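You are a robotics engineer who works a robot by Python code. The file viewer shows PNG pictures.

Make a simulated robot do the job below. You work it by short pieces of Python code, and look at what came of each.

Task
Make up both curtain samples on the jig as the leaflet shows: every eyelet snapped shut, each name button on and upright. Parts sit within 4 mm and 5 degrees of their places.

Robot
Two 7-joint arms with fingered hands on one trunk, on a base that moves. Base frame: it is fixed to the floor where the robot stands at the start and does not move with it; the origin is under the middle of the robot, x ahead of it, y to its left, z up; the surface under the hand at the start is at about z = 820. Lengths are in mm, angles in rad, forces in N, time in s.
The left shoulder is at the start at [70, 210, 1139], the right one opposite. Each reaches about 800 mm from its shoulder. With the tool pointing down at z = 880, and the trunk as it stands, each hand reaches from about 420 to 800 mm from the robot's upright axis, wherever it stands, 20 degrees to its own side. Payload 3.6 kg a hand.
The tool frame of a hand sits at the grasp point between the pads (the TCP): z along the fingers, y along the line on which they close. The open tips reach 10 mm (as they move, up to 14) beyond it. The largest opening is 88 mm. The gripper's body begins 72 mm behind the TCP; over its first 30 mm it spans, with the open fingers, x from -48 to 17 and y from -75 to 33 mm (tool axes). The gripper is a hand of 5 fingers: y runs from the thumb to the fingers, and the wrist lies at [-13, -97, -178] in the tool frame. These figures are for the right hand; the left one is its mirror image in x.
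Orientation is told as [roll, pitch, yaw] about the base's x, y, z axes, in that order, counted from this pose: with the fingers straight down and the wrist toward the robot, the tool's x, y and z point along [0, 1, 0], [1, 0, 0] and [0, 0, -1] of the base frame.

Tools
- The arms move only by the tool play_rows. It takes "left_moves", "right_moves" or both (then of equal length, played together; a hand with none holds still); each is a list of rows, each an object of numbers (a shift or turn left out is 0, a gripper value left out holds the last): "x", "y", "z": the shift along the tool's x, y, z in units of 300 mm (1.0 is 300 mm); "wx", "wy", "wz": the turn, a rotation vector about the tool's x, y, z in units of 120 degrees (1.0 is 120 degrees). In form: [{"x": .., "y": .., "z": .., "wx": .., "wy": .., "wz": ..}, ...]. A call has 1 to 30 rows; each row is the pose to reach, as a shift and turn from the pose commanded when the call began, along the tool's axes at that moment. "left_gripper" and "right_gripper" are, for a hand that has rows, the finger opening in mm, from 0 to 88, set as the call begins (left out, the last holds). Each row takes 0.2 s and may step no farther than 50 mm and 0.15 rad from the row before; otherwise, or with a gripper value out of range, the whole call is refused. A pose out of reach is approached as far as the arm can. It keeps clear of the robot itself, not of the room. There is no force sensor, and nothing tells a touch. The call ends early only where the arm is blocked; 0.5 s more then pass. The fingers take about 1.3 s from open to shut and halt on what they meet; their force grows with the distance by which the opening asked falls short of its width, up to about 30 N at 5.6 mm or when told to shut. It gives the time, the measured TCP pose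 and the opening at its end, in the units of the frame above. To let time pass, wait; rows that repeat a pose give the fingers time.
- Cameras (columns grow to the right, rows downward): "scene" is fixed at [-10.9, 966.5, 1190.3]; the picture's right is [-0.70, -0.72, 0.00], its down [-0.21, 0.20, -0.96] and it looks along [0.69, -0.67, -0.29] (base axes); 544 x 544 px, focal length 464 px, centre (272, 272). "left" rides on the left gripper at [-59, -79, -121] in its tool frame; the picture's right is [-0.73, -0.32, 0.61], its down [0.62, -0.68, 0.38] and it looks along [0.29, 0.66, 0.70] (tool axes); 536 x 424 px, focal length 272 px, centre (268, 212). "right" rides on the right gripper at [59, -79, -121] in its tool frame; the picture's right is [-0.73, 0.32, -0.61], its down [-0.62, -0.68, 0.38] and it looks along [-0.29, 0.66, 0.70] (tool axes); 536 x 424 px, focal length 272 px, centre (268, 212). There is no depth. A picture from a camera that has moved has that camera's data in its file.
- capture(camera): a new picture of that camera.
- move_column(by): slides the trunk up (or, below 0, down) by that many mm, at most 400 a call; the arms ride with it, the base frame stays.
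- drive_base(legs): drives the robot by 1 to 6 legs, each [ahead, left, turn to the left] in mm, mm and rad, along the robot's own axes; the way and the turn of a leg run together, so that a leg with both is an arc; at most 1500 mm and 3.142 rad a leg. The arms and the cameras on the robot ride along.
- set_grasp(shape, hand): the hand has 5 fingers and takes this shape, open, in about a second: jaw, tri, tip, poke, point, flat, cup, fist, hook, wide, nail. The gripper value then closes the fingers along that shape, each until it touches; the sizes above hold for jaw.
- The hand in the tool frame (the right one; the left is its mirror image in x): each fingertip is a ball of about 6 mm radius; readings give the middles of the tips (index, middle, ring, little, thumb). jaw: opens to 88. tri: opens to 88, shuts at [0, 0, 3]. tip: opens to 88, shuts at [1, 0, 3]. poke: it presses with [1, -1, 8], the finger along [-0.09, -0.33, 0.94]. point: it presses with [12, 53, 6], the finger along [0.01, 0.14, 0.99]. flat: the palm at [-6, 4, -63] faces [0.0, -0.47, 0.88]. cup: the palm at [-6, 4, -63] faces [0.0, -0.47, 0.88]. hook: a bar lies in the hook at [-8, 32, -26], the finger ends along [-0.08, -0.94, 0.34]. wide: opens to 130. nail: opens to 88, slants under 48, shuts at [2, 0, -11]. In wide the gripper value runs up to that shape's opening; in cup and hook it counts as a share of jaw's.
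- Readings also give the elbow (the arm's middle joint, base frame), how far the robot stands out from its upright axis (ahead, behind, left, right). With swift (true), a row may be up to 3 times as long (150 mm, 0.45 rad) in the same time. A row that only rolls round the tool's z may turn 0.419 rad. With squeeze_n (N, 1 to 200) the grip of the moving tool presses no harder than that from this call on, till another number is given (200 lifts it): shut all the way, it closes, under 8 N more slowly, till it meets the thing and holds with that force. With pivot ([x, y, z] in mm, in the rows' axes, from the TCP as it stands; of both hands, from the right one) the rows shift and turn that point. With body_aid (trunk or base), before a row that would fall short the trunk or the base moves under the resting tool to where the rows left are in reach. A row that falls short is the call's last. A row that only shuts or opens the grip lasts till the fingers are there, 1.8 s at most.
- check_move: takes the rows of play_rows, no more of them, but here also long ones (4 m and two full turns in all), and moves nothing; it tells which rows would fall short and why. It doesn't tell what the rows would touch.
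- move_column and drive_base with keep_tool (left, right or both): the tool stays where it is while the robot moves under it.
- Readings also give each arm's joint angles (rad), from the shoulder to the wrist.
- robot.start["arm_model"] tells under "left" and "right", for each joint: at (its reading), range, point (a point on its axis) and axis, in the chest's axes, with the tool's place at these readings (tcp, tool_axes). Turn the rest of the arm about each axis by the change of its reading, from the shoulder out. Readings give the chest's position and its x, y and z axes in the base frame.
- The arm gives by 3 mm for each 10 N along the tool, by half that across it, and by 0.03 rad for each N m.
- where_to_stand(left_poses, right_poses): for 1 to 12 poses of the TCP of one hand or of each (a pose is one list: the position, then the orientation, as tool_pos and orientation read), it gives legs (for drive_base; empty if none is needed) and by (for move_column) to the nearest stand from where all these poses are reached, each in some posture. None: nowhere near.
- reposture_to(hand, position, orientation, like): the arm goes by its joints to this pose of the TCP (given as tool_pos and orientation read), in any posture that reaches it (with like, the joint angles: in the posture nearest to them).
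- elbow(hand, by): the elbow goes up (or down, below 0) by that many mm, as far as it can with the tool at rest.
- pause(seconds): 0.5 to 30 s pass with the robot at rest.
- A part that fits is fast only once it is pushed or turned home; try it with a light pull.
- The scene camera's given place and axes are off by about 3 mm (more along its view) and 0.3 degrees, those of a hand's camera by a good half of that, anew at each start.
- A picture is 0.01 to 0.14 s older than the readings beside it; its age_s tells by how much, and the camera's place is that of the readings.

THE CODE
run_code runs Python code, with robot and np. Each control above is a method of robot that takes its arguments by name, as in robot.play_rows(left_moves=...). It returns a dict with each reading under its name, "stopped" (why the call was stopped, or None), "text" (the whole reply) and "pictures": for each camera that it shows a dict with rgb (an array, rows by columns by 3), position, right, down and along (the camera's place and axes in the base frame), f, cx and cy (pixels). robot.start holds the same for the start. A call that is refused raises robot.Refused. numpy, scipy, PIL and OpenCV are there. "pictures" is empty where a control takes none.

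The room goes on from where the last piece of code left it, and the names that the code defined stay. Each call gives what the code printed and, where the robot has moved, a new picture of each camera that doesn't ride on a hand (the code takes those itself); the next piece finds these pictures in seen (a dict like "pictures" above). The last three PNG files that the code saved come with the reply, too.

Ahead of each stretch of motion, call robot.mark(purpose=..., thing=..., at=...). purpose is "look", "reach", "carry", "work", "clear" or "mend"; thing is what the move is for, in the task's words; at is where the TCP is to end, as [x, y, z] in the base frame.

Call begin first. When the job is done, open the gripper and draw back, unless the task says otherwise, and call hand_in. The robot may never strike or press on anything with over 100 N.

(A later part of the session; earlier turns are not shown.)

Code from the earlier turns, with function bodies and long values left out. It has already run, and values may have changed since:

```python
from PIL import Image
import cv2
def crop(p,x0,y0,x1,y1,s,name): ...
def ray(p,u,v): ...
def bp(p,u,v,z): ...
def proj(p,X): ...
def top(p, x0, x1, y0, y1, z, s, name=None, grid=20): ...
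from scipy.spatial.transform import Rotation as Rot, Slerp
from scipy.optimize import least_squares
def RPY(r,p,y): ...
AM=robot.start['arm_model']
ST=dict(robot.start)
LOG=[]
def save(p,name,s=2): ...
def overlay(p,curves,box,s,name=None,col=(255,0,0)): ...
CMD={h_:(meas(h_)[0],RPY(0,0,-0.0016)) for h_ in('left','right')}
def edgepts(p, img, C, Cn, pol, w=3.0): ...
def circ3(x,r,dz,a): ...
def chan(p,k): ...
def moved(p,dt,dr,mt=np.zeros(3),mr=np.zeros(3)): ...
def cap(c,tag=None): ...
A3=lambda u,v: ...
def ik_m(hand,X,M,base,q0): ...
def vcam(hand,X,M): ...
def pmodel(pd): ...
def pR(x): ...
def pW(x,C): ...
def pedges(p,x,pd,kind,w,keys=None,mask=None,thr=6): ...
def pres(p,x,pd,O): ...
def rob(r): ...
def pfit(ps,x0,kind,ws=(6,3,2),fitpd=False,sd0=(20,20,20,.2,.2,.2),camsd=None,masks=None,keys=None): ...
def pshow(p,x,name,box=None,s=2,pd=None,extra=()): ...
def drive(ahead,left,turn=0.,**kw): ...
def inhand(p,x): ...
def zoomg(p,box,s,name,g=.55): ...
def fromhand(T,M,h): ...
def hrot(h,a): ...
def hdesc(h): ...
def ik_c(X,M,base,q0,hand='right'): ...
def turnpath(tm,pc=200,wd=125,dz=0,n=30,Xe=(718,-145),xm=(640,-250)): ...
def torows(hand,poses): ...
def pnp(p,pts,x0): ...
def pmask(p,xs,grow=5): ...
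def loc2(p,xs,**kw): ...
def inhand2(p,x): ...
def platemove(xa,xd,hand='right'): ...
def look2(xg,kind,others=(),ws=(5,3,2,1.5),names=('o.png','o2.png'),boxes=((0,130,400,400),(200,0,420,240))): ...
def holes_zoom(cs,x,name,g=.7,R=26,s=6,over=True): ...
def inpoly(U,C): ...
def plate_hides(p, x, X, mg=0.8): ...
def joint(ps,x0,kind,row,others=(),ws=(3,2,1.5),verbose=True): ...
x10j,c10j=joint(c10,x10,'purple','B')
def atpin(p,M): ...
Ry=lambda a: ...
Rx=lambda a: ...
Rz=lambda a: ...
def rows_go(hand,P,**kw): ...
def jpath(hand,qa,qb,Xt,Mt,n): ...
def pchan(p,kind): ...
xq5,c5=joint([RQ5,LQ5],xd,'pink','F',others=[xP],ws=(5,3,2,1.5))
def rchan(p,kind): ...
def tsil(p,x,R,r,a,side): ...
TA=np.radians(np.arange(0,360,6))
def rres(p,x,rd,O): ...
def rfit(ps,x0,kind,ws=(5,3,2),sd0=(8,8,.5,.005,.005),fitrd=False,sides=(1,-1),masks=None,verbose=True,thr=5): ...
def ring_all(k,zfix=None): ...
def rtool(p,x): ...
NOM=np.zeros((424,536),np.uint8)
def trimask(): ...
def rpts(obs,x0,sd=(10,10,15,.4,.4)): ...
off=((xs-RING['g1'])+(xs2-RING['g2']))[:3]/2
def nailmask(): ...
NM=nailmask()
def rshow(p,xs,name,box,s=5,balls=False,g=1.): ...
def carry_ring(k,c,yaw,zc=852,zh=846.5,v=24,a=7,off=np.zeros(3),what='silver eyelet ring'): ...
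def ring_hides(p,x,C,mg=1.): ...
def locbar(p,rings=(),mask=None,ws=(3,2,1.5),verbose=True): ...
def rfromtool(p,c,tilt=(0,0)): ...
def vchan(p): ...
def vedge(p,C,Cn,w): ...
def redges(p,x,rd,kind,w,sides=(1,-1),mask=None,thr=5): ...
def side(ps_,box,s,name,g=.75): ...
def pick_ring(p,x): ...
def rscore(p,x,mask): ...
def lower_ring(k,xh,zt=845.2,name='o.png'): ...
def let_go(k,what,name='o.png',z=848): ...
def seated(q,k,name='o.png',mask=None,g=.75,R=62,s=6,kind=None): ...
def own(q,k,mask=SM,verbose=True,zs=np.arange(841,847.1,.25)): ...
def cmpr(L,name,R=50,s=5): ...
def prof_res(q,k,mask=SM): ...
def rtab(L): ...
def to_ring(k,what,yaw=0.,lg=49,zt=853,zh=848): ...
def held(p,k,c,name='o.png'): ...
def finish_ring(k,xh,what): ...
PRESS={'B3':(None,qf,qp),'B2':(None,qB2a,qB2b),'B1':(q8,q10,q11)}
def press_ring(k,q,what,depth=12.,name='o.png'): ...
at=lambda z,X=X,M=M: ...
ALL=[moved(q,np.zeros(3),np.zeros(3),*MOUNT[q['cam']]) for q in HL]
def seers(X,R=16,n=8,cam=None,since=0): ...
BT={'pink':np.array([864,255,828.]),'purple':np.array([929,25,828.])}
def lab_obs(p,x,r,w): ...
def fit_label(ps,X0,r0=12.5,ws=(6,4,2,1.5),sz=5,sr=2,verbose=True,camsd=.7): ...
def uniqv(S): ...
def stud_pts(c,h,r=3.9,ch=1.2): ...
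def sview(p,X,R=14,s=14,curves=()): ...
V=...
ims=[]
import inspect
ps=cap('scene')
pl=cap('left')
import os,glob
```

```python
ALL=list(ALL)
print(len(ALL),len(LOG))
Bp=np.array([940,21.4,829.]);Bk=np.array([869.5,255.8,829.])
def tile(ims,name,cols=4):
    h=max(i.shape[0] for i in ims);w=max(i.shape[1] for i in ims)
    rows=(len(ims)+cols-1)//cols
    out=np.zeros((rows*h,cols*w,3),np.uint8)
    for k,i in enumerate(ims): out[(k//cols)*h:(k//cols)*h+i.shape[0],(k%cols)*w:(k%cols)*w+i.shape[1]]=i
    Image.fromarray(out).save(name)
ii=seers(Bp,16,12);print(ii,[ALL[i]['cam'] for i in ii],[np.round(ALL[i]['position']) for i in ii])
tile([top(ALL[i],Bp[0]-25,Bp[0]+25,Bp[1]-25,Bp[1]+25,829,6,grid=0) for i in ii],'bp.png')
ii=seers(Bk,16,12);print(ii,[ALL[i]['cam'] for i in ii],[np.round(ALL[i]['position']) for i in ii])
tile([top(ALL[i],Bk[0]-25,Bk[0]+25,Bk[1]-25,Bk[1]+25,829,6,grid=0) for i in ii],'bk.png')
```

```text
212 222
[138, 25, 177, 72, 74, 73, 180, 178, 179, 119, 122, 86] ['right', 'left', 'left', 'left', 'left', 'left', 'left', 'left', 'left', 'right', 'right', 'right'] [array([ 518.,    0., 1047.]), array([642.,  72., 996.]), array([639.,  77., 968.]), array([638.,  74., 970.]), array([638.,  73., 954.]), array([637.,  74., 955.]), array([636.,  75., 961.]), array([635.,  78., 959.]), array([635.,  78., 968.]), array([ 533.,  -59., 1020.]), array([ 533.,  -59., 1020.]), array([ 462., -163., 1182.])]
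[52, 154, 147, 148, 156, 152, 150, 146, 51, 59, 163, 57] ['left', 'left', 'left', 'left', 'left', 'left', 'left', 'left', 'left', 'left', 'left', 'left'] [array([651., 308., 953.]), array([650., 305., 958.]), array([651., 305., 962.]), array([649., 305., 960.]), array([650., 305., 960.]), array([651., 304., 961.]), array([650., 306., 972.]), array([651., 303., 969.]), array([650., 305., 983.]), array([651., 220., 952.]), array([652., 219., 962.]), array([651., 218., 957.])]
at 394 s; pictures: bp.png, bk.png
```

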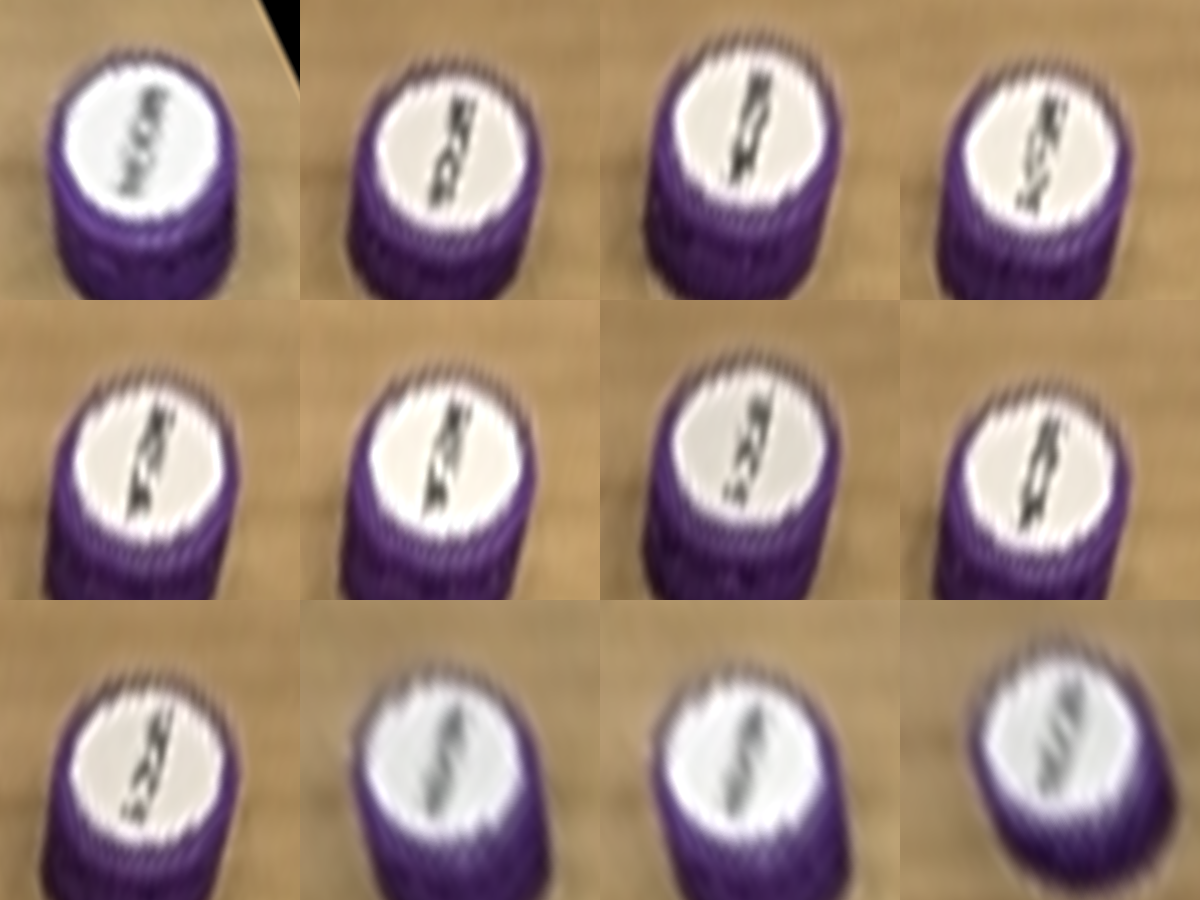

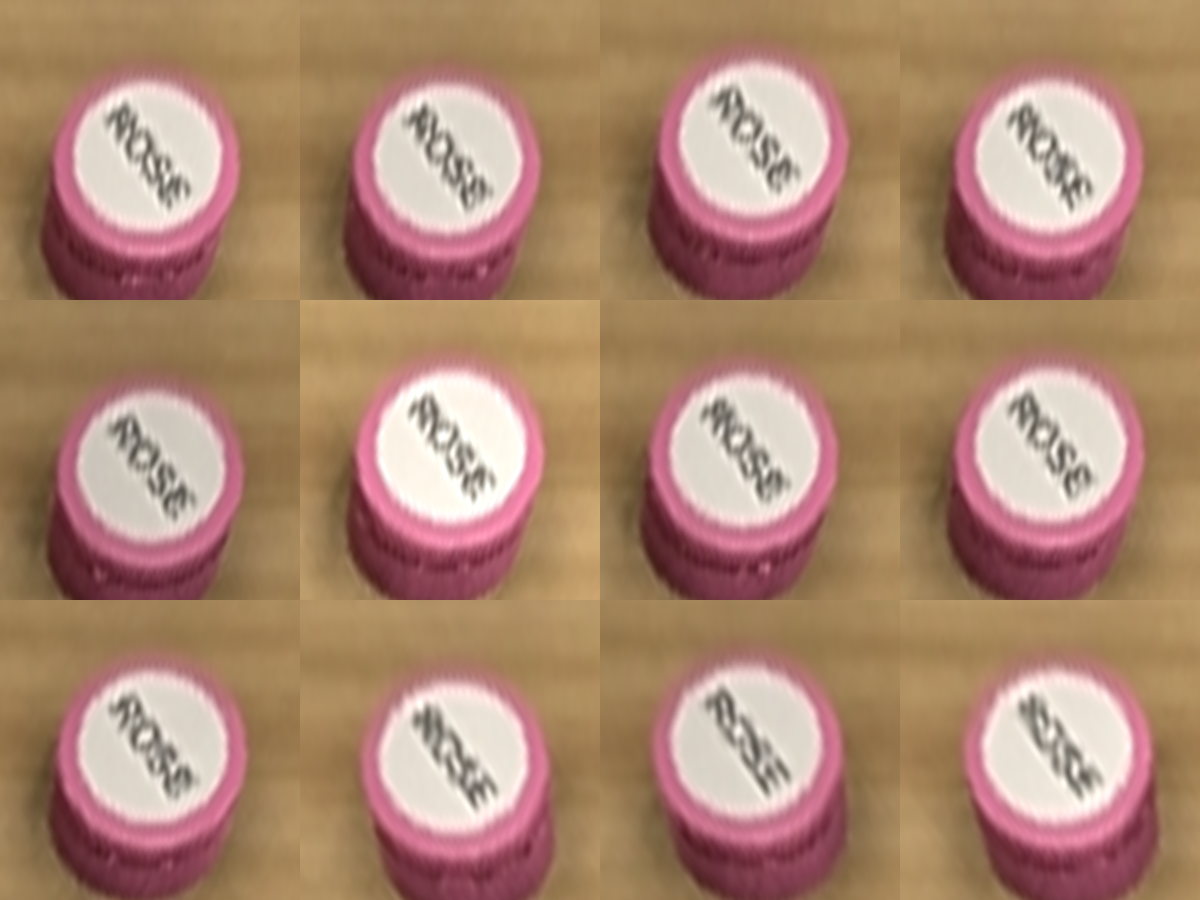

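```python
ii=seers(Bp,16,30)
acc=[];cs=[]
for i in ii:
    p=ALL[i]
    if p['cam']!='left':continue
    im=top(p,Bp[0]-25,Bp[0]+25,Bp[1]-25,Bp[1]+25,829,8,grid=0).astype(float)
    m=(im.min(2)>150)
    from scipy import ndimage as ndi
    l,n=ndi.label(ndi.binary_closing(m,iterations=3))
    if n==0:continue
    k=np.argmax(np.bincount(l.ravel())[1:])+1;mm=ndi.binary_fill_holes(l==k)
    hull=cv2.convexHull(np.argwhere(mm)[:,::-1].astype(np.int32));mo=cv2.moments(hull);c=(mo['m01']/mo['m00'],mo['m10']/mo['m00'])
    r=np.sqrt(mo['m00']/np.pi)/8
    if not 11<r<14.5:continue
    cs.append((i,np.round(Bp[0]+25-c[0]/8,1),np.round(Bp[1]+25-c[1]/8,1),round(r,1)))
    acc.append(ndi.shift(im,(200-c[0],200-c[1],0),order=1))
print(cs)
av=np.mean(acc,0)
g=av.mean(2);g=np.clip((g-90)/(230-90),0,1)*255
a=np.stack([g]*3,-1).astype(np.uint8)
r1=np.array(Image.fromarray(a).rotate(-78,Image.BICUBIC));r2=np.array(Image.fromarray(a).rotate(102,Image.BICUBIC))
tile([av.astype(np.uint8),r1,r2],'bp.png',3)
```

```text
[(25, np.float64(939.4), np.float64(21.3), np.float64(12.8)), (177, np.float64(943.7), np.float64(21.5), np.float64(13.0)), (72, np.float64(939.3), np.float64(23.1), np.float64(12.8)), (74, np.float64(937.7), np.float64(21.7), np.float64(12.8)), (73, np.float64(938.4), np.float64(22.2), np.float64(13.0)), (180, np.float64(940.5), np.float64(21.7), np.float64(12.8)), (178, np.float64(935.8), np.float64(23.2), np.float64(12.7)), (179, np.float64(937.1), np.float64(21.9), np.float64(12.7)), (27, np.float64(937.3), np.float64(22.8), np.float64(13.2)), (28, np.float64(937.3), np.float64(22.8), np.float64(13.1)), (120, np.float64(940.5), np.float64(20.8), np.float64(13.1)), (121, np.float64(940.5), np.float64(20.7), np.float64(13.1)), (115, np.float64(940.5), np.float64(20.9), np.float64(13.0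)), (90, np.float64(939.1), np.float64(23.4), np.float64(13.3)), (137, np.float64(939.2), np.float64(20.9), np.float64(13.1)), (67, np.float64(933.9), np.float64(22.3), np.float64(13.1)), (208, np.float64(937.2), np.float64(22.2), np.float64(13.2)), (210, np.float64(932.8), np.float64(22.3), np.float64(13.0)), (68, np.float64(943.5), np.float64(20.0), np.float64(13.5)), (211, np.float64(935.8), np.float64(21.3), np.float64(13.5)), (209, np.float64(933.4), np.float64(20.9), np.float64(13.2)), (113, np.float64(940.6), np.float64(18.9), np.float64(13.9)), (112, np.float64(939.2), np.float64(22.7), np.float64(13.6))]
at 394 s; pictures: bp.png
```

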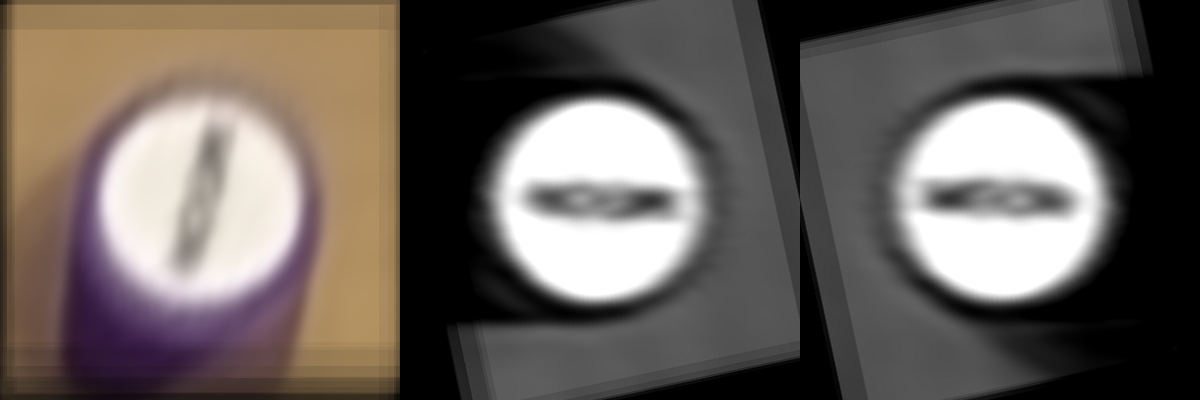

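```python
q0=np.array(ST['left_joint angles']);print(q0, np.array(AM['left']['range']).T)
print(RPY(0,0,-0.35))
def sweep(X,base,q0,yaws):
    out={}
    # continue from yaw nearest -0.35 both ways
    i0=int(np.argmin(abs(yaws+0.35)))
    for rng in (range(i0,len(yaws)),range(i0,-1,-1)):
        q=q0.copy()
        for i in rng:
            m,q=ik_m('left',X,RPY(0,0,yaws[i]),base,q);out[i]=m
    return np.array([out[i] for i in range(len(yaws))])
yaws=np.arange(-1.8,1.21,0.2)
np.set_printoptions(linewidth=220,precision=2,suppress=True)
print('yaw      ',yaws)
for b in ([200,0,1154,0],[200,50,1154,0],[200,0,1100,0],[170,0,1100,0],[230,30,1154,0]):
    b=np.array(b,float);print(b)
    for nm,X in (('purpleB',[940,21.4,817]),('purpleS',[658,120,838]),('pinkB  ',[869.5,255.8,817]),('pinkS  ',[497.5,119,838])):
        print(' ',nm,sweep(X,b,q0,yaws))
```

```text
[ 1.381  0.202 -1.819  1.682  0.672 -1.136  1.431] [[-1.152 -0.401 -2.566  0.035 -2.862 -1.414 -3.002]
 [ 2.967  2.566  2.566  2.513  2.862  1.414  3.002]]
[[ 0.343  0.939  0.   ]
 [ 0.939 -0.343  0.   ]
 [ 0.     0.    -1.   ]]
yaw       [-1.8 -1.6 -1.4 -1.2 -1.  -0.8 -0.6 -0.4 -0.2 -0.   0.2  0.4  0.6  0.8  1.   1.2]
[ 200.    0. 1154.    0.]
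  purpleB [-0.93 -0.8  -0.67 -0.55 -0.43 -0.33 -0.25 -0.19 -0.17 -0.17 -0.21 -0.28 -0.37 -0.48 -0.6  -0.73]
  purpleS [0.54 0.49 0.39 0.25 0.27 0.46 0.41 0.37 0.31 0.19 0.13 0.14 0.14 0.13 0.12 0.11]
  pinkB   [-0.49 -0.37 -0.25 -0.11  0.35  0.64  0.77  0.71  0.39  0.28  0.28  0.28  0.26  0.23  0.29  0.23]
  pinkS   [ 0.22  0.15  0.09  0.03 -0.06 -0.17 -0.26 -0.33 -0.35 -0.31 -0.23 -0.13 -0.17 -0.27 -0.37 -0.48]
[ 200.   50. 1154.    0.]
  purpleB [-0.99 -0.87 -0.74 -0.62 -0.51 -0.42 -0.34 -0.3  -0.28 -0.3  -0.35 -0.43 -0.52 -0.63 -0.75 -0.88]
  purpleS [0.53 0.47 0.31 0.32 0.42 0.48 0.44 0.38 0.23 0.18 0.13 0.15 0.14 0.15 0.14 0.12]
  pinkB   [-0.43 -0.31 -0.18 -0.05  0.52  0.69  0.81  0.82  0.74  0.69  0.57  0.45  0.35  0.28  0.21  0.17]
  pinkS   [ 0.23  0.16  0.1   0.04 -0.01 -0.1  -0.17 -0.19 -0.16 -0.09  0.   -0.06 -0.16 -0.27 -0.38 -0.31]
[ 200.    0. 1100.    0.]
  purpleB [-0.85 -0.72 -0.59 -0.46 -0.34 -0.24 -0.15 -0.1  -0.07 -0.08 -0.12 -0.19 -0.28 -0.39 -0.51 -0.64]
  purpleS [0.51 0.47 0.36 0.18 0.24 0.37 0.34 0.3  0.28 0.19 0.16 0.18 0.16 0.15 0.13 0.11]
  pinkB   [-0.42 -0.29 -0.16 -0.03  0.39  0.55  0.66  0.64  0.31  0.26  0.32  0.29  0.27  0.23  0.26  0.18]
  pinkS   [ 0.14  0.07  0.   -0.13 -0.26 -0.38 -0.49 -0.56 -0.58 -0.54 -0.45 -0.33 -0.21 -0.18 -0.29 -0.15]
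[ 170.    0. 1100.    0.]
  purpleB [-1.06 -0.93 -0.81 -0.68 -0.57 -0.46 -0.38 -0.32 -0.3  -0.3  -0.34 -0.4  -0.49 -0.6  -0.72 -0.85]
  purpleS [0.46 0.59 0.52 0.37 0.32 0.45 0.45 0.41 0.33 0.22 0.15 0.19 0.14 0.15 0.14 0.11]
  pinkB   [-0.62 -0.5  -0.37 -0.23 -0.1   0.4   0.64  0.75  0.46  0.3   0.25  0.22  0.19  0.24  0.2   0.17]
  pinkS   [ 0.25  0.18  0.11  0.04 -0.05 -0.17 -0.27 -0.34 -0.37 -0.34 -0.27 -0.17 -0.05 -0.05 -0.16 -0.09]
[ 230.   30. 1154.    0.]
  purpleB [-0.75 -0.63 -0.5  -0.37 -0.26 -0.16 -0.08 -0.03  0.16 -0.02 -0.07 -0.15 -0.25 -0.37 -0.49 -0.62]
  purpleS [0.42 0.33 0.13 0.17 0.33 0.36 0.31 0.29 0.22 0.15 0.15 0.14 0.14 0.13 0.13 0.06]
  pinkB   [-0.25 -0.13  0.13  0.43  0.62  0.75  0.65  0.65  0.6   0.64  0.56  0.44  0.34  0.26  0.2   0.16]
  pinkS   [ 0.12  0.06  0.   -0.12 -0.23 -0.34 -0.41 -0.44 -0.41 -0.33 -0.23 -0.21 -0.31 -0.41 -0.52 -0.43]
at 394 s; pictures: none, as the robot has not moved
```

```python
pr=cap('right');save(pr,'right_now.png',2)
print([ (i,p['cam'],np.round(p['along'],2)) for i,p in enumerate(LOG) if p['along'][0]<0.1 and i%3==0])
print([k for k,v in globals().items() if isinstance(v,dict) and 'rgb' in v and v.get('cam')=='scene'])
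for uv in ((527,215),(530,250),(536,272),(543,272)):
    d=ray(ps,*uv)
    d=d[1] if isinstance(d,tuple) else d
    for y in (400,300,190,0,-200,-300):
        t=(y-ps['position'][1])/d[1];print(uv,y,np.round(ps['position']+t*d))
print(robot.start['text'][:1500])
```

```text
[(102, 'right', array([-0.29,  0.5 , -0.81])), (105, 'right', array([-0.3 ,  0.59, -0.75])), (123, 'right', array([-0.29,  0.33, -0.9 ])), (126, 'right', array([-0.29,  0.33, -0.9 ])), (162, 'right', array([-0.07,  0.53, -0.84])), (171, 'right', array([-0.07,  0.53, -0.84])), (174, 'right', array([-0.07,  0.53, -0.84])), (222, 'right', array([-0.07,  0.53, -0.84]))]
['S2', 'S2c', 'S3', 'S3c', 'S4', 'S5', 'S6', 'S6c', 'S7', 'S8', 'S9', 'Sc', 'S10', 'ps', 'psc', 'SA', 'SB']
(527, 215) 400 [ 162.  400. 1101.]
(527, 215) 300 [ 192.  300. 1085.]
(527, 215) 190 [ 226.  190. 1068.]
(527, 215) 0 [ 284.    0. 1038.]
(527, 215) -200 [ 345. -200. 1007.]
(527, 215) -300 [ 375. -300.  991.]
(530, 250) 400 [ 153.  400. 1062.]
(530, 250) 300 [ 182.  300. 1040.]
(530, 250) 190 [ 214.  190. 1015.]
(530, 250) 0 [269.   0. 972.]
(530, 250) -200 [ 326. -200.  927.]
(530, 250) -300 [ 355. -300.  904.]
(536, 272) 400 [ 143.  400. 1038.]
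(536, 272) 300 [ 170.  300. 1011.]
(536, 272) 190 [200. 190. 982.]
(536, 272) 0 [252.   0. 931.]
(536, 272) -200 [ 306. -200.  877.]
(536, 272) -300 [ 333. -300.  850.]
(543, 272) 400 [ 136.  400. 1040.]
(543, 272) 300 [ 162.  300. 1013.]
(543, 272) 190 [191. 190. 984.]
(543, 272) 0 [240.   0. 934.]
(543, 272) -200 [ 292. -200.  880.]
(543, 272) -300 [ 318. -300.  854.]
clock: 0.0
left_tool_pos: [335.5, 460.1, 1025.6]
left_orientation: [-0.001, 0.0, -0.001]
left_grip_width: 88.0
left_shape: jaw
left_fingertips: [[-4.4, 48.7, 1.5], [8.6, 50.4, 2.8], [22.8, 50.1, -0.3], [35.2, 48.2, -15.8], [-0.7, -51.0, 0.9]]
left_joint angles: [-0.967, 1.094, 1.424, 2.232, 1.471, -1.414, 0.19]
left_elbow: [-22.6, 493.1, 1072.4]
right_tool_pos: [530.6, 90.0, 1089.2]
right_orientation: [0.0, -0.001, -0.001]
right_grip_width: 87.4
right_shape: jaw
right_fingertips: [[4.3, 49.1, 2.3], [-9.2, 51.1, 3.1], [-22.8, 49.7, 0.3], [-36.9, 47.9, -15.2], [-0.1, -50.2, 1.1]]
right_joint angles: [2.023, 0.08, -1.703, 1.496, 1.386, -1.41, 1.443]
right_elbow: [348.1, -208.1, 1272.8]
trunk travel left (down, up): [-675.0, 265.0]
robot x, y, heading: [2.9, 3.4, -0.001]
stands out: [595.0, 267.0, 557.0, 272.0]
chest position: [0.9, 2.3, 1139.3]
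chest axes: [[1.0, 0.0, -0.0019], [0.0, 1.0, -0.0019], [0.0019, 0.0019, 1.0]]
at 394 s; pictures: right_now.png
```

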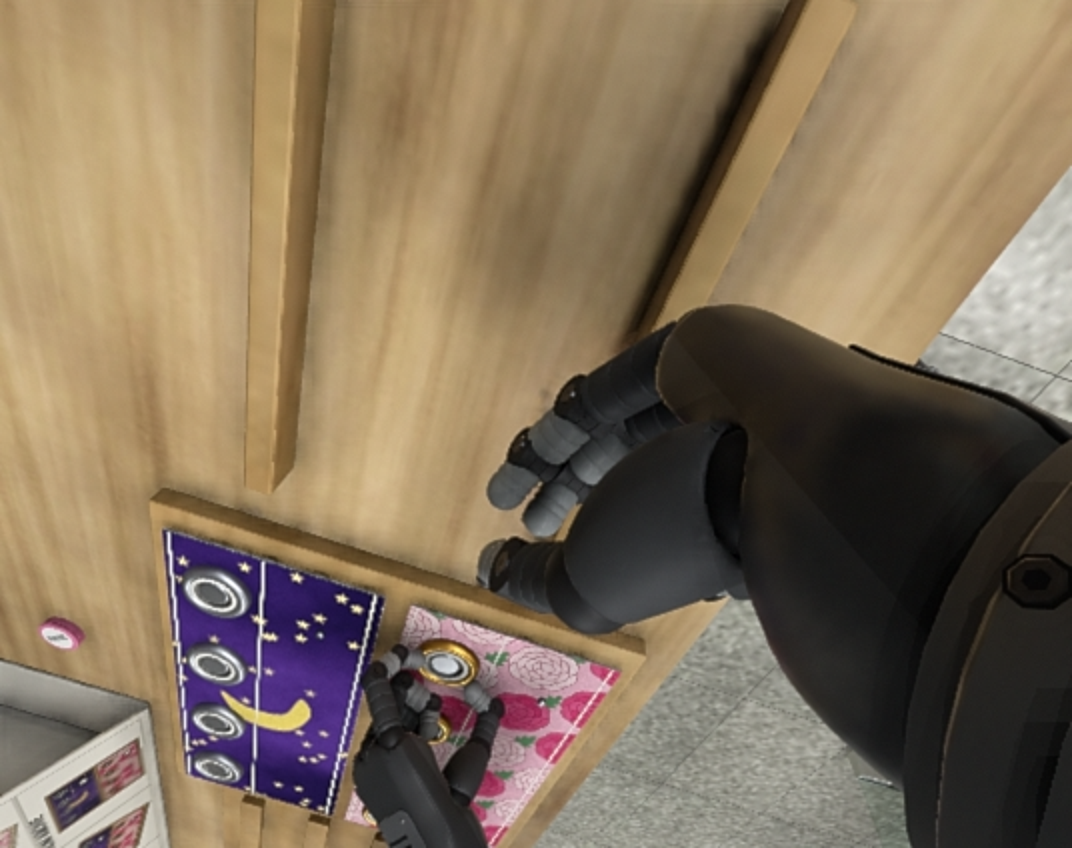

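```python
names=['S2','S3','S4','S5','S6','S7','S8','S9','S10','SA','SB','ps']
tile([np.clip(255*(globals()[n]['rgb'][100:,344:]/255.)**0.6,0,255).astype(np.uint8) for n in names],'tr.png',6)
r=robot.where_to_stand(left_poses=[[940,21.4,817,0,0,-1.2],[658,120,838,0,0,0.58],[869.5,255.8,817,0,0,-0.9]]);print(r['text'])
r=robot.where_to_stand(left_poses=[[940,21.4,817,0,0,-1.2]]);print(r['text'])
r=robot.where_to_stand(right_poses=[[940,21.4,817,0,0,-0.5],[658,120,838,0,0,1.28]]);print(r['text'])
```

```text
legs: [[300.0, -75.0, 0.0], [0.0, 0.0, -0.262]]
by: 0.0
legs: [[375.0, -75.0, 0.0]]
by: 0.0
legs: [[300.0, 0.0, 0.0]]
by: 0.0
at 394 s; pictures: scene, tr.png
```

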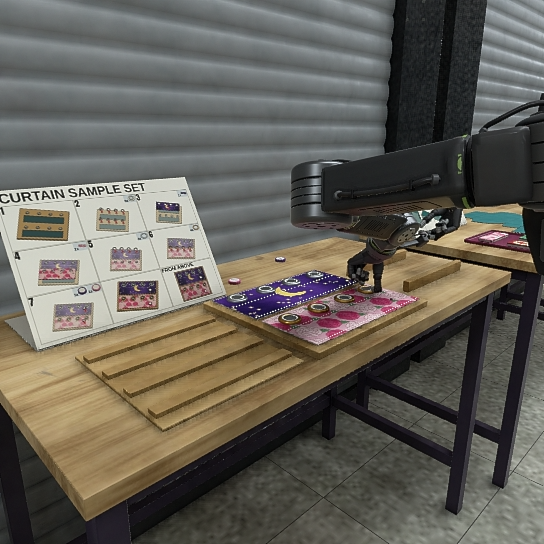

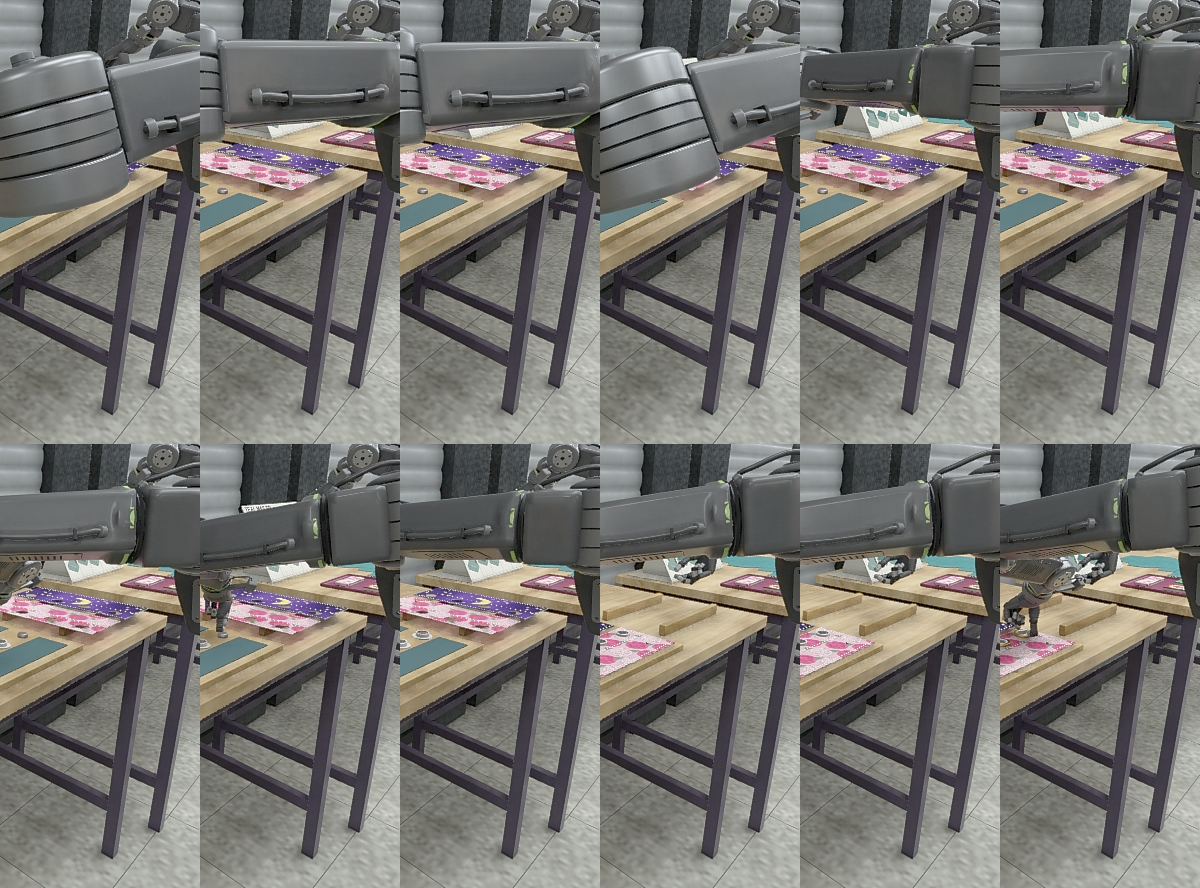

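```python
for v in (272,320,360,400,450,500,543):
    d=ray(ps,543,v);d=d[1] if isinstance(d,tuple) else d
    t=(190-ps['position'][1])/d[1];print(v,np.round(ps['position']+t*d))
print('leg',bp(ps,453,513,0),bp(ps,500,488,0))
yaws=np.arange(-2.0,1.01,0.2)
print('yaw      ',yaws)
for b in ([270,60,1154,-0.5],[270,100,1154,-0.6],[250,60,1154,-0.7],[270,140,1154,-0.8],[280,50,1154,-0.35]):
    b=np.array(b,float);print(b)
    for nm,X in (('purpleB',[940,21.4,817]),('purpleS',[658,120,838]),('pinkB  ',[869.5,255.8,817])):
        print(' ',nm,sweep(X,b,q0,yaws))
for b in ([70,100,1154,0],[70,190,1154,0],[30,100,1154,-0.3],[-30,100,1154,-0.6],[100,60,1154,0]):
    b=np.array(b,float);print(b)
    for nm,X in (('purpleS',[658,120,838]),('pinkS  ',[497.5,119,838])):
        print(' ',nm,sweep(X,b,q0,yaws))
```

```text
272 [191. 190. 984.]
320 [179. 190. 908.]
360 [169. 190. 842.]
400 [158. 190. 774.]
450 [145. 190. 685.]
500 [130. 190. 593.]
543 [118. 190. 510.]
leg [ 456.67 -308.11    0.  ] [ 393.42 -533.3     0.  ]
yaw       [-2.  -1.8 -1.6 -1.4 -1.2 -1.  -0.8 -0.6 -0.4 -0.2 -0.   0.2  0.4  0.6  0.8  1. ]
[ 270.    60.  1154.    -0.5]
  purpleB [0.13 0.34 0.52 0.69 0.72 0.6  0.66 0.73 0.63 0.48 0.36 0.26 0.19 0.18 0.16 0.11]
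  purpleS [ 0.27  0.21  0.15  0.09  0.03 -0.06 -0.17 -0.27 -0.33 -0.35 -0.32 -0.31 -0.3  -0.24 -0.27 -0.38]
  pinkB   [0.2  0.25 0.4  0.57 0.7  0.85 0.78 0.7  0.46 0.19 0.37 0.43 0.26 0.14 0.1  0.05]
[ 270.   100.  1154.    -0.6]
  purpleB [0.22 0.41 0.59 0.72 0.64 0.54 0.63 0.69 0.61 0.46 0.34 0.24 0.23 0.18 0.14 0.1 ]
  purpleS [ 0.23  0.17  0.11  0.04 -0.03 -0.14 -0.25 -0.33 -0.37 -0.36 -0.33 -0.32 -0.28 -0.25 -0.34 -0.45]
  pinkB   [0.23 0.37 0.53 0.56 0.66 0.78 0.69 0.62 0.4  0.29 0.38 0.04 0.22 0.11 0.05 0.01]
[ 250.    60.  1154.    -0.7]
  purpleB [0.19 0.37 0.51 0.62 0.65 0.26 0.41 0.55 0.62 0.54 0.4  0.29 0.2  0.18 0.12 0.11]
  purpleS [ 0.25  0.2   0.14  0.08  0.02 -0.08 -0.2  -0.31 -0.41 -0.46 -0.46 -0.46 -0.52 -0.6  -0.58 -0.55]
  pinkB   [0.17 0.3  0.35 0.38 0.43 0.48 0.59 0.73 0.48 0.34 0.25 0.42 0.33 0.19 0.11 0.  ]
[ 270.   140.  1154.    -0.8]
  purpleB [0.33 0.5  0.62 0.73 0.31 0.34 0.39 0.52 0.58 0.45 0.33 0.24 0.16 0.16 0.12 0.08]
  purpleS [ 0.15  0.09  0.03 -0.05 -0.17 -0.29 -0.39 -0.47 -0.5  -0.48 -0.47 -0.48 -0.43 -0.41 -0.46 -0.56]
  pinkB   [0.41 0.51 0.58 0.58 0.6  0.63 0.6  0.53 0.47 0.38 0.33 0.3  0.17 0.11 0.31 0.24]
[ 280.     50.   1154.     -0.35]
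  purpleB [-0.06  0.26  0.46  0.63  0.78  0.46  0.47  0.54  0.59  0.56  0.44  0.33  0.25  0.19  0.18  0.12]
  purpleS [ 0.33  0.26  0.2   0.13  0.07  0.02 -0.07 -0.16 -0.21 -0.22 -0.18 -0.15 -0.11 -0.11 -0.21 -0.32]
  pinkB   [0.19 0.29 0.43 0.58 0.7  0.68 0.34 0.31 0.57 0.64 0.5  0.34 0.19 0.16 0.14 0.1 ]
[  70.  100. 1154.    0.]
  purpleS [0.06 0.28 0.44 0.59 0.71 0.77 0.73 0.62 0.48 0.36 0.26 0.19 0.24 0.18 0.18 0.12]
  pinkS   [0.51 0.45 0.32 0.19 0.33 0.46 0.42 0.39 0.24 0.16 0.16 0.19 0.19 0.18 0.16 0.16]
[  70.  190. 1154.    0.]
  purpleS [-0.14  0.17  0.42  0.51  0.56  0.59  0.6   0.55  0.42  0.31  0.23  0.18  0.16  0.14  0.05 -0.06]
  pinkS   [0.56 0.49 0.33 0.32 0.43 0.51 0.56 0.37 0.18 0.15 0.16 0.19 0.16 0.1  0.05 0.01]
[  30.   100.  1154.    -0.3]
  purpleS [0.2  0.35 0.5  0.65 0.74 0.67 0.74 0.7  0.56 0.42 0.3  0.2  0.15 0.16 0.15 0.12]
  pinkS   [0.47 0.39 0.26 0.25 0.12 0.27 0.32 0.29 0.27 0.16 0.14 0.13 0.11 0.1  0.1  0.08]
[ -30.   100.  1154.    -0.6]
  purpleS [0.12 0.28 0.45 0.62 0.75 0.36 0.28 0.52 0.63 0.56 0.42 0.3  0.21 0.15 0.14 0.11]
  pinkS   [0.54 0.67 0.56 0.39 0.46 0.39 0.11 0.09 0.26 0.24 0.14 0.06 0.03 0.01 0.01 0.  ]
[ 100.   60. 1154.    0.]
  purpleS [0.23 0.38 0.53 0.67 0.66 0.45 0.56 0.66 0.58 0.43 0.32 0.22 0.2  0.16 0.19 0.15]
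  pinkS   [0.43 0.37 0.24 0.21 0.27 0.32 0.27 0.24 0.22 0.16 0.16 0.16 0.14 0.15 0.1  0.03]
at 394 s; pictures: none, as the robot has not moved
```

```python
import itertools,time
t0=time.time()
res=[]
for bx,by,h in itertools.product((230,255,280),(100,160,220,280),(-0.35,-0.55,-0.75)):
    b=np.array([bx,by,1154,h],float)
    ya=np.arange(-1.9,-1.05,0.2)
    q=q0.copy();m1=[]
    for y in ya[::-1]:
        m,q=ik_m('left',[940,21.4,817],RPY(0,0,y),b,q);m1.append(m)
    m1=m1[::-1]
    q=q0.copy();m2=[]
    for y in ya+1.78:
        m,q=ik_m('left',[658,120,838],RPY(0,0,y),b,q);m2.append(m)
    mm=np.minimum(m1,m2);k=np.argmax(mm)
    res.append((mm[k],bx,by,h,ya[k],m1[k],m2[k]))
for r in sorted(res,reverse=True)[:12]:print(np.round(r,2))
print(time.time()-t0)
```

```text
[  0.09 255.   220.    -0.55  -1.5    0.29   0.09]
[  0.08 280.   220.    -0.55  -1.7    0.4    0.08]
[  0.08 280.   160.    -0.35  -1.5    0.42   0.08]
[  0.08 255.   160.    -0.35  -1.3    0.31   0.08]
[  0.08 280.   220.    -0.35  -1.3    0.16   0.08]
[  0.07 280.   280.    -0.75  -1.7    0.53   0.07]
[  0.07 255.   280.    -0.75  -1.5    0.57   0.07]
[  0.06 230.   280.    -0.75  -1.3    0.47   0.06]
[  0.06 255.   280.    -0.55  -1.1    0.38   0.06]
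[  0.05 280.   280.    -0.55  -1.3    0.54   0.05]
[  0.05 230.   100.    -0.35  -1.1    0.53   0.05]
[  0.04 255.   100.    -0.35  -1.5    0.35   0.04]
16.328105449676514
at 394 s; pictures: none, as the robot has not moved
```

```python
psc=moved(ps,-off,np.zeros(3))
im=np.clip(255*(ps['rgb']/255.)**0.5,0,255).astype(np.uint8)
q=dict(ps);q['rgb']=im
crop(q,100,330,500,544,3,'floor.png')
crop(ps,130,160,330,320,5,'leafedge.png')
print('BR',bp(psc,226.5,296.5,820),'BL',bp(psc,38,350,820))
print('table back edge',bp(psc,215,266,820),bp(psc,330,239,820),bp(psc,10,313,820))
```

```text
BR [803.38 332.85 820.  ] BL [816.47 749.57 820.  ]
table back edge [1030.61  193.37  820.  ] [1024.55 -322.89  820.  ] [1044.    731.36  820.  ]
at 394 s; pictures: floor.png, leafedge.png
```

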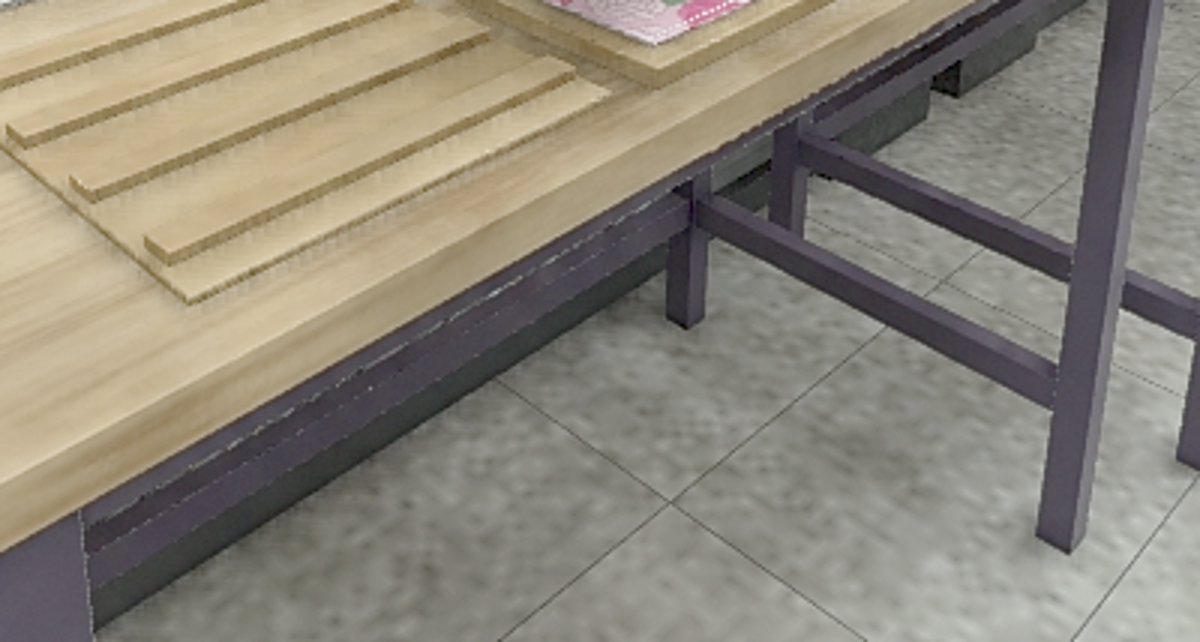

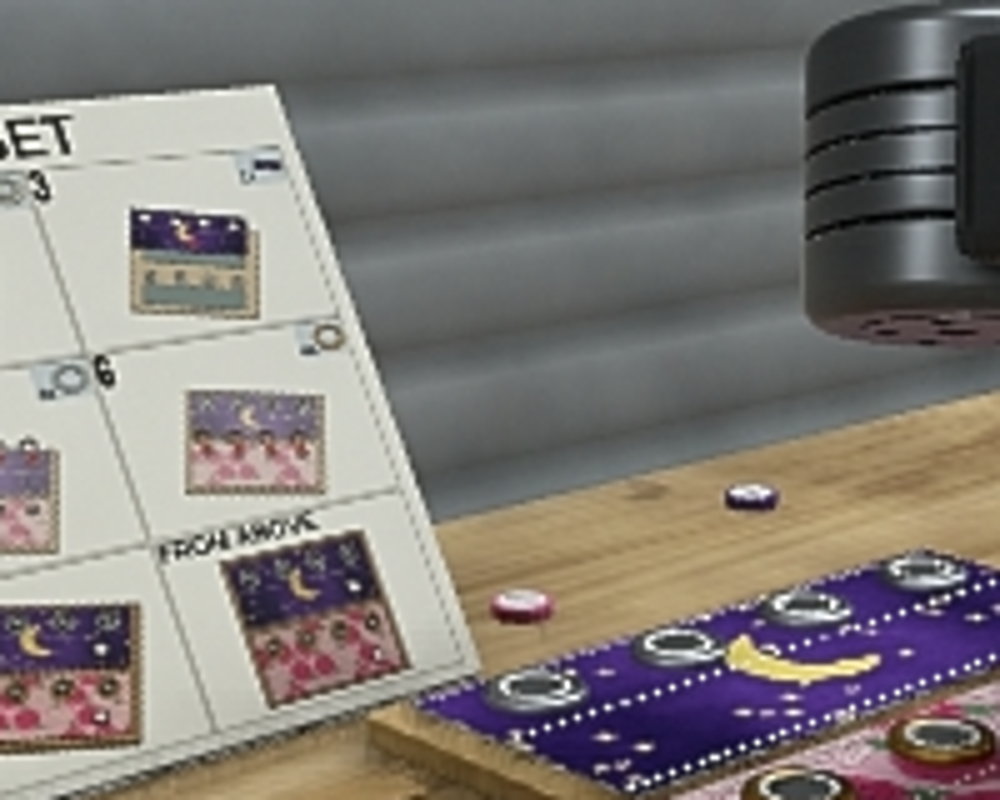

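```python
for u,v in ((100,632),(300,510),(500,378),(660,272),(820,172)):
    print('wall foot',bp(psc,100+u/3,330+v/3,0))
print('legs',bp(psc,100+1068/3,330+555/3,0),bp(psc,100+1037/3,330+538/3,0),bp(psc,100+1085/3,330+538/3,0),bp(psc,100+687/3,330+330/3,0))
d=ray(psc,185,177);d=d[1] if isinstance(d,tuple) else d
for y in (325,330,335):
    t=(y-psc['position'][1])/d[1];print('leaflet TR',np.round(psc['position']+t*d))
print({k:np.round(v,1) for k,v in AM['left'].items() if k in('point','tcp')})
```

```text
wall foot [1084.4   499.28    0.  ]
wall foot [1077.3   257.48    0.  ]
wall foot [1082.2  -57.5    0. ]
wall foot [1087.83 -379.4     0.  ]
wall foot [1084.33 -775.44    0.  ]
legs [ 446.26 -302.51    0.  ] [ 480.7  -300.92    0.  ] [ 444.01 -338.84    0.  ] [ 977.31 -304.99    0.  ]
leaflet TR [ 962.  325. 1086.]
leaflet TR [ 955.  330. 1087.]
leaflet TR [ 947.  335. 1088.]
{'point': array([[ 67.8, 140.2,   0.5],
       [ 67.8, 208.2,   0.7],
       [ 33.1, 290. , -23.2],
       [-24.4, 494.1, -67.9],
       [ 62.2, 505.1, -24.2],
       [234.1, 467.8,  66.9],
       [267.3, 467.9,  23. ]]), 'tcp': array([ 331.4,  455.6, -110.7])}
at 394 s; pictures: none, as the robot has not moved
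```

```python
cur=np.array([69.9,190.8,-0.005])
def relp(X,yaw,b):
    d=Rot.from_rotvec([0,0,cur[2]-b[2]]).as_matrix()@np.r_[np.array(X[:2])-b[:2],0]
    return (np.r_[cur[:2]+d[:2],X[2]],RPY(0,0,yaw-b[2]+cur[2]))
def test(A,B,C,y1,y3,d1=1.78,d3=0.925):
    P=[(np.r_[CMD['left'][0][:2],880],CMD['left'][1]),
       relp([940,21.4,880],y1,A),relp([940,21.4,817],y1,A),relp([940,21.4,875],y1,A),
       relp([658,120,875],y1+d1,B),relp([658,120,826],y1+d1,B),relp([658,120,875],y1+d1,B),
       relp([869.5,255.8,875],y3,B),relp([869.5,255.8,817],y3,B),relp([869.5,255.8,875],y3,B),
       relp([497.5,119,875],y3+d3,C),relp([497.5,119,826],y3+d3,C)]
    r=robot.check_move(left_moves=torows('left',P));print(A,B,C,y1,y3);print(r['text']);return r
A=np.array([270,60,-0.5]);
for B,C in (([190,80,0],[60,80,0]),([180,40,0],[50,20,0])):
    test(A,np.array(B,float),np.array(C,float),-1.6,-0.45)
```

```text
[270.   60.   -0.5] [190.  80.   0.] [60. 80.  0.] -1.6 -0.45
every row is in reach
left fingertips at the last pose, as now bent (base frame): [[529.0, 237.0, 838.0], [503.0, 233.0, 869.0], [493.0, 244.0, 875.0], [488.0, 251.0, 880.0], [487.0, 217.0, 838.0]]
[270.   60.   -0.5] [180.  40.   0.] [50. 20.  0.] -1.6 -0.45
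every row is in reach
left fingertips at the last pose, as now bent (base frame): [[538.0, 297.0, 837.0], [512.0, 293.0, 869.0], [503.0, 304.0, 875.0], [498.0, 311.0, 880.0], [497.0, 277.0, 838.0]]
at 394 s; pictures: scene
```

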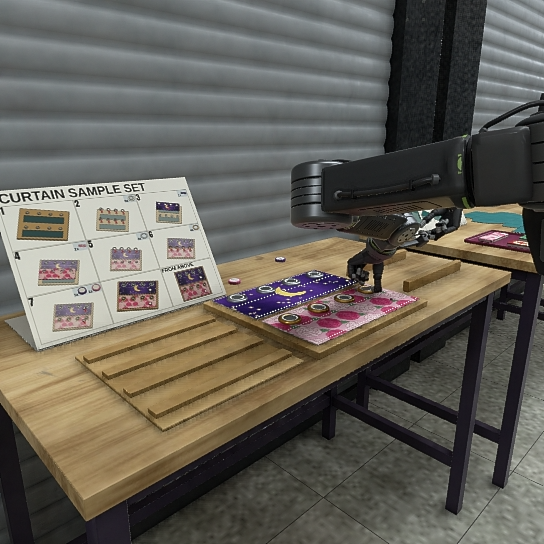

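```python
SP=np.array([658,120,843.]);SK=np.array([497.5,119,843.])
def views(S):
    out=[]
    for k,v in PRESS.items():
        for j,p in enumerate(v):
            if ((S-p['position'])@p['along'])<40:continue
            u=proj(p,S)
            if 8<u[0]<528 and 8<u[1]<416 and not NM[int(u[1]),int(u[0])]:out.append((k,j,p,u))
    return out
for nm,S in (('sp',SP),('sk',SK)):
    V=views(S);print(nm,[(k,j,np.round(u,1),np.round(p['position'])) for k,j,p,u in V])
    tile([top(p,S[0]-12,S[0]+12,S[1]-12,S[1]+12,S[2],12,grid=4) for k,j,p,u in V][:12],nm+'.png',4)
```

```text
Traceback (most recent call last):
  File "code187", line 11, in <module>
    V=views(S);print(nm,[(k,j,np.round(u,1),np.round(p['position'])) for k,j,p,u in V])
  File "code187", line 6, in views
    if ((S-p['position'])@p['along'])<40:continue
           ~^^^^^^^^^^^^
TypeError: 'NoneType' object is not subscriptable
at 394 s; pictures: none, as the robot has not moved
```

```python
def views(S):
    out=[]
    for k,v in PRESS.items():
        for j,p in enumerate(v):
            if p is None or ((S-p['position'])@p['along'])<40:continue
            u=proj(p,S)
            if 8<u[0]<528 and 8<u[1]<416 and not NM[int(u[1]),int(u[0])]:out.append((k,j,p,u))
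    return out
for nm,S in (('sp',SP),('sk',SK)):
    V=views(S);print(nm,[(k,j,np.round(u,1),np.round(p['position'])) for k,j,p,u in V])
    tile([top(p,S[0]-12,S[0]+12,S[1]-12,S[1]+12,S[2],12,grid=4) for k,j,p,u in V][:12],nm+'.png',4)
```

```text
sp [('B4', 0, array([361.3, 398.2]), array([637.,  77., 959.])), ('B4', 1, array([369.7, 396.6]), array([636.,  78., 968.])), ('B4', 2, array([361.3, 407. ]), array([638.,  75., 960.])), ('F3', 0, array([289.4, 102.2]), array([482., 149., 959.])), ('F3', 1, array([296.9, 111.5]), array([482., 148., 969.])), ('F3', 2, array([291.6, 108.4]), array([483., 146., 961.]))]
sk [('F4', 0, array([359., 396.]), array([473.,  77., 959.])), ('F4', 1, array([368.5, 394.3]), array([473.,  77., 969.])), ('F4', 2, array([366.5, 396.5]), array([474.,  79., 961.]))]
at 394 s; pictures: sp.png, sk.png
```

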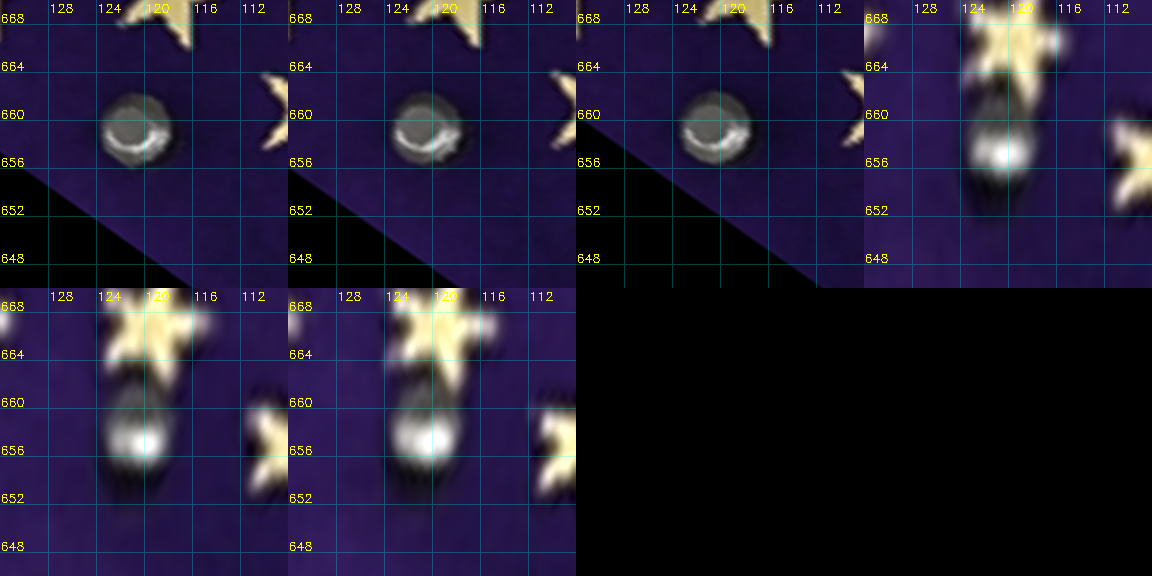

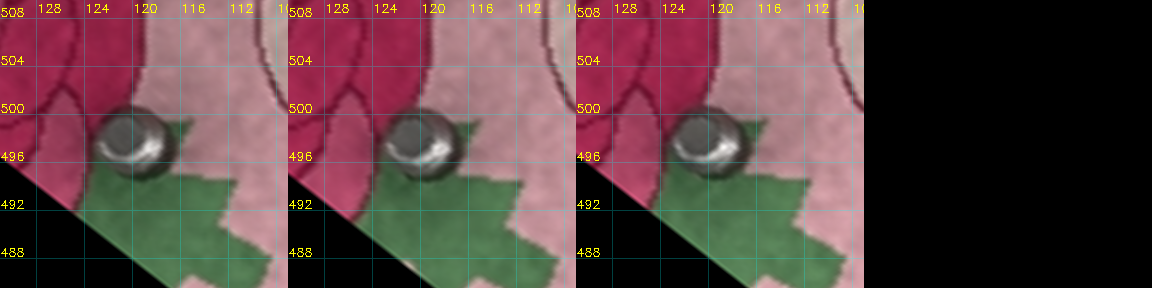

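```python
SP=np.array([659.4,121.0,843.4]);SK=np.array([498.1,120.8,843.4])
X,M=CMD['left']
robot.mark(purpose='clear',thing='eyelet ring',at=[585,125,895])
rows_go('left',[(np.r_[X[:2],838],M),(np.r_[X[:2],852],M),(np.r_[X[0]+4,X[1]+4,872],M),(np.r_[X[0]+12,X[1]+12,888],M),(np.array([585,125,895.]),M)])
p=cap('left');q=locbar(p,mask=NOM);own(q,'F4');own(q,'F3');save(p,'l.png',2);F4up=q
```

```text
left at [586.3 126.5 895.3] err [1.3 1.5 0.3] [ 0.   -0.    0.01] w 33.5 [[-1.3, 22.7, -10.4], [6.7, -2.8, -40.2], [20.2, -6.0, -46.9], [30.6, -7.2, -52.5], [-1.0, -22.9, -12.0]] t 395.5
loc [ 0.44 -0.09 -1.24 -0.    0.    0.  ] TCP [587.6 125.3 895.9] [('F3', 12, 60, -0.1), ('F3', 15, 24, -0.2), ('F4', 12, 60, -0.2), ('F4', 15, 30, -0.0), ('B1', 12, 23, 0.5), ('B1', 15, 14, 0.4), ('B3', 15, 10, -0.7), ('B4', 12, 31, 0.2), ('B4', 15, 33, -0.1)]
F4 rim off [ 0.13 -0.03] r 12.77 n 90 | ring below rim 3.90 | free: 4.54 [0.45 0.14] [0.1 1. ]
F3 rim off [-0.17  0.12] r 12.70 n 55 | ring below rim 3.48 | free: 3.55 [ 0.19 -0.09] [0.1 0.7]
at 395 s; pictures: scene, l.png
```

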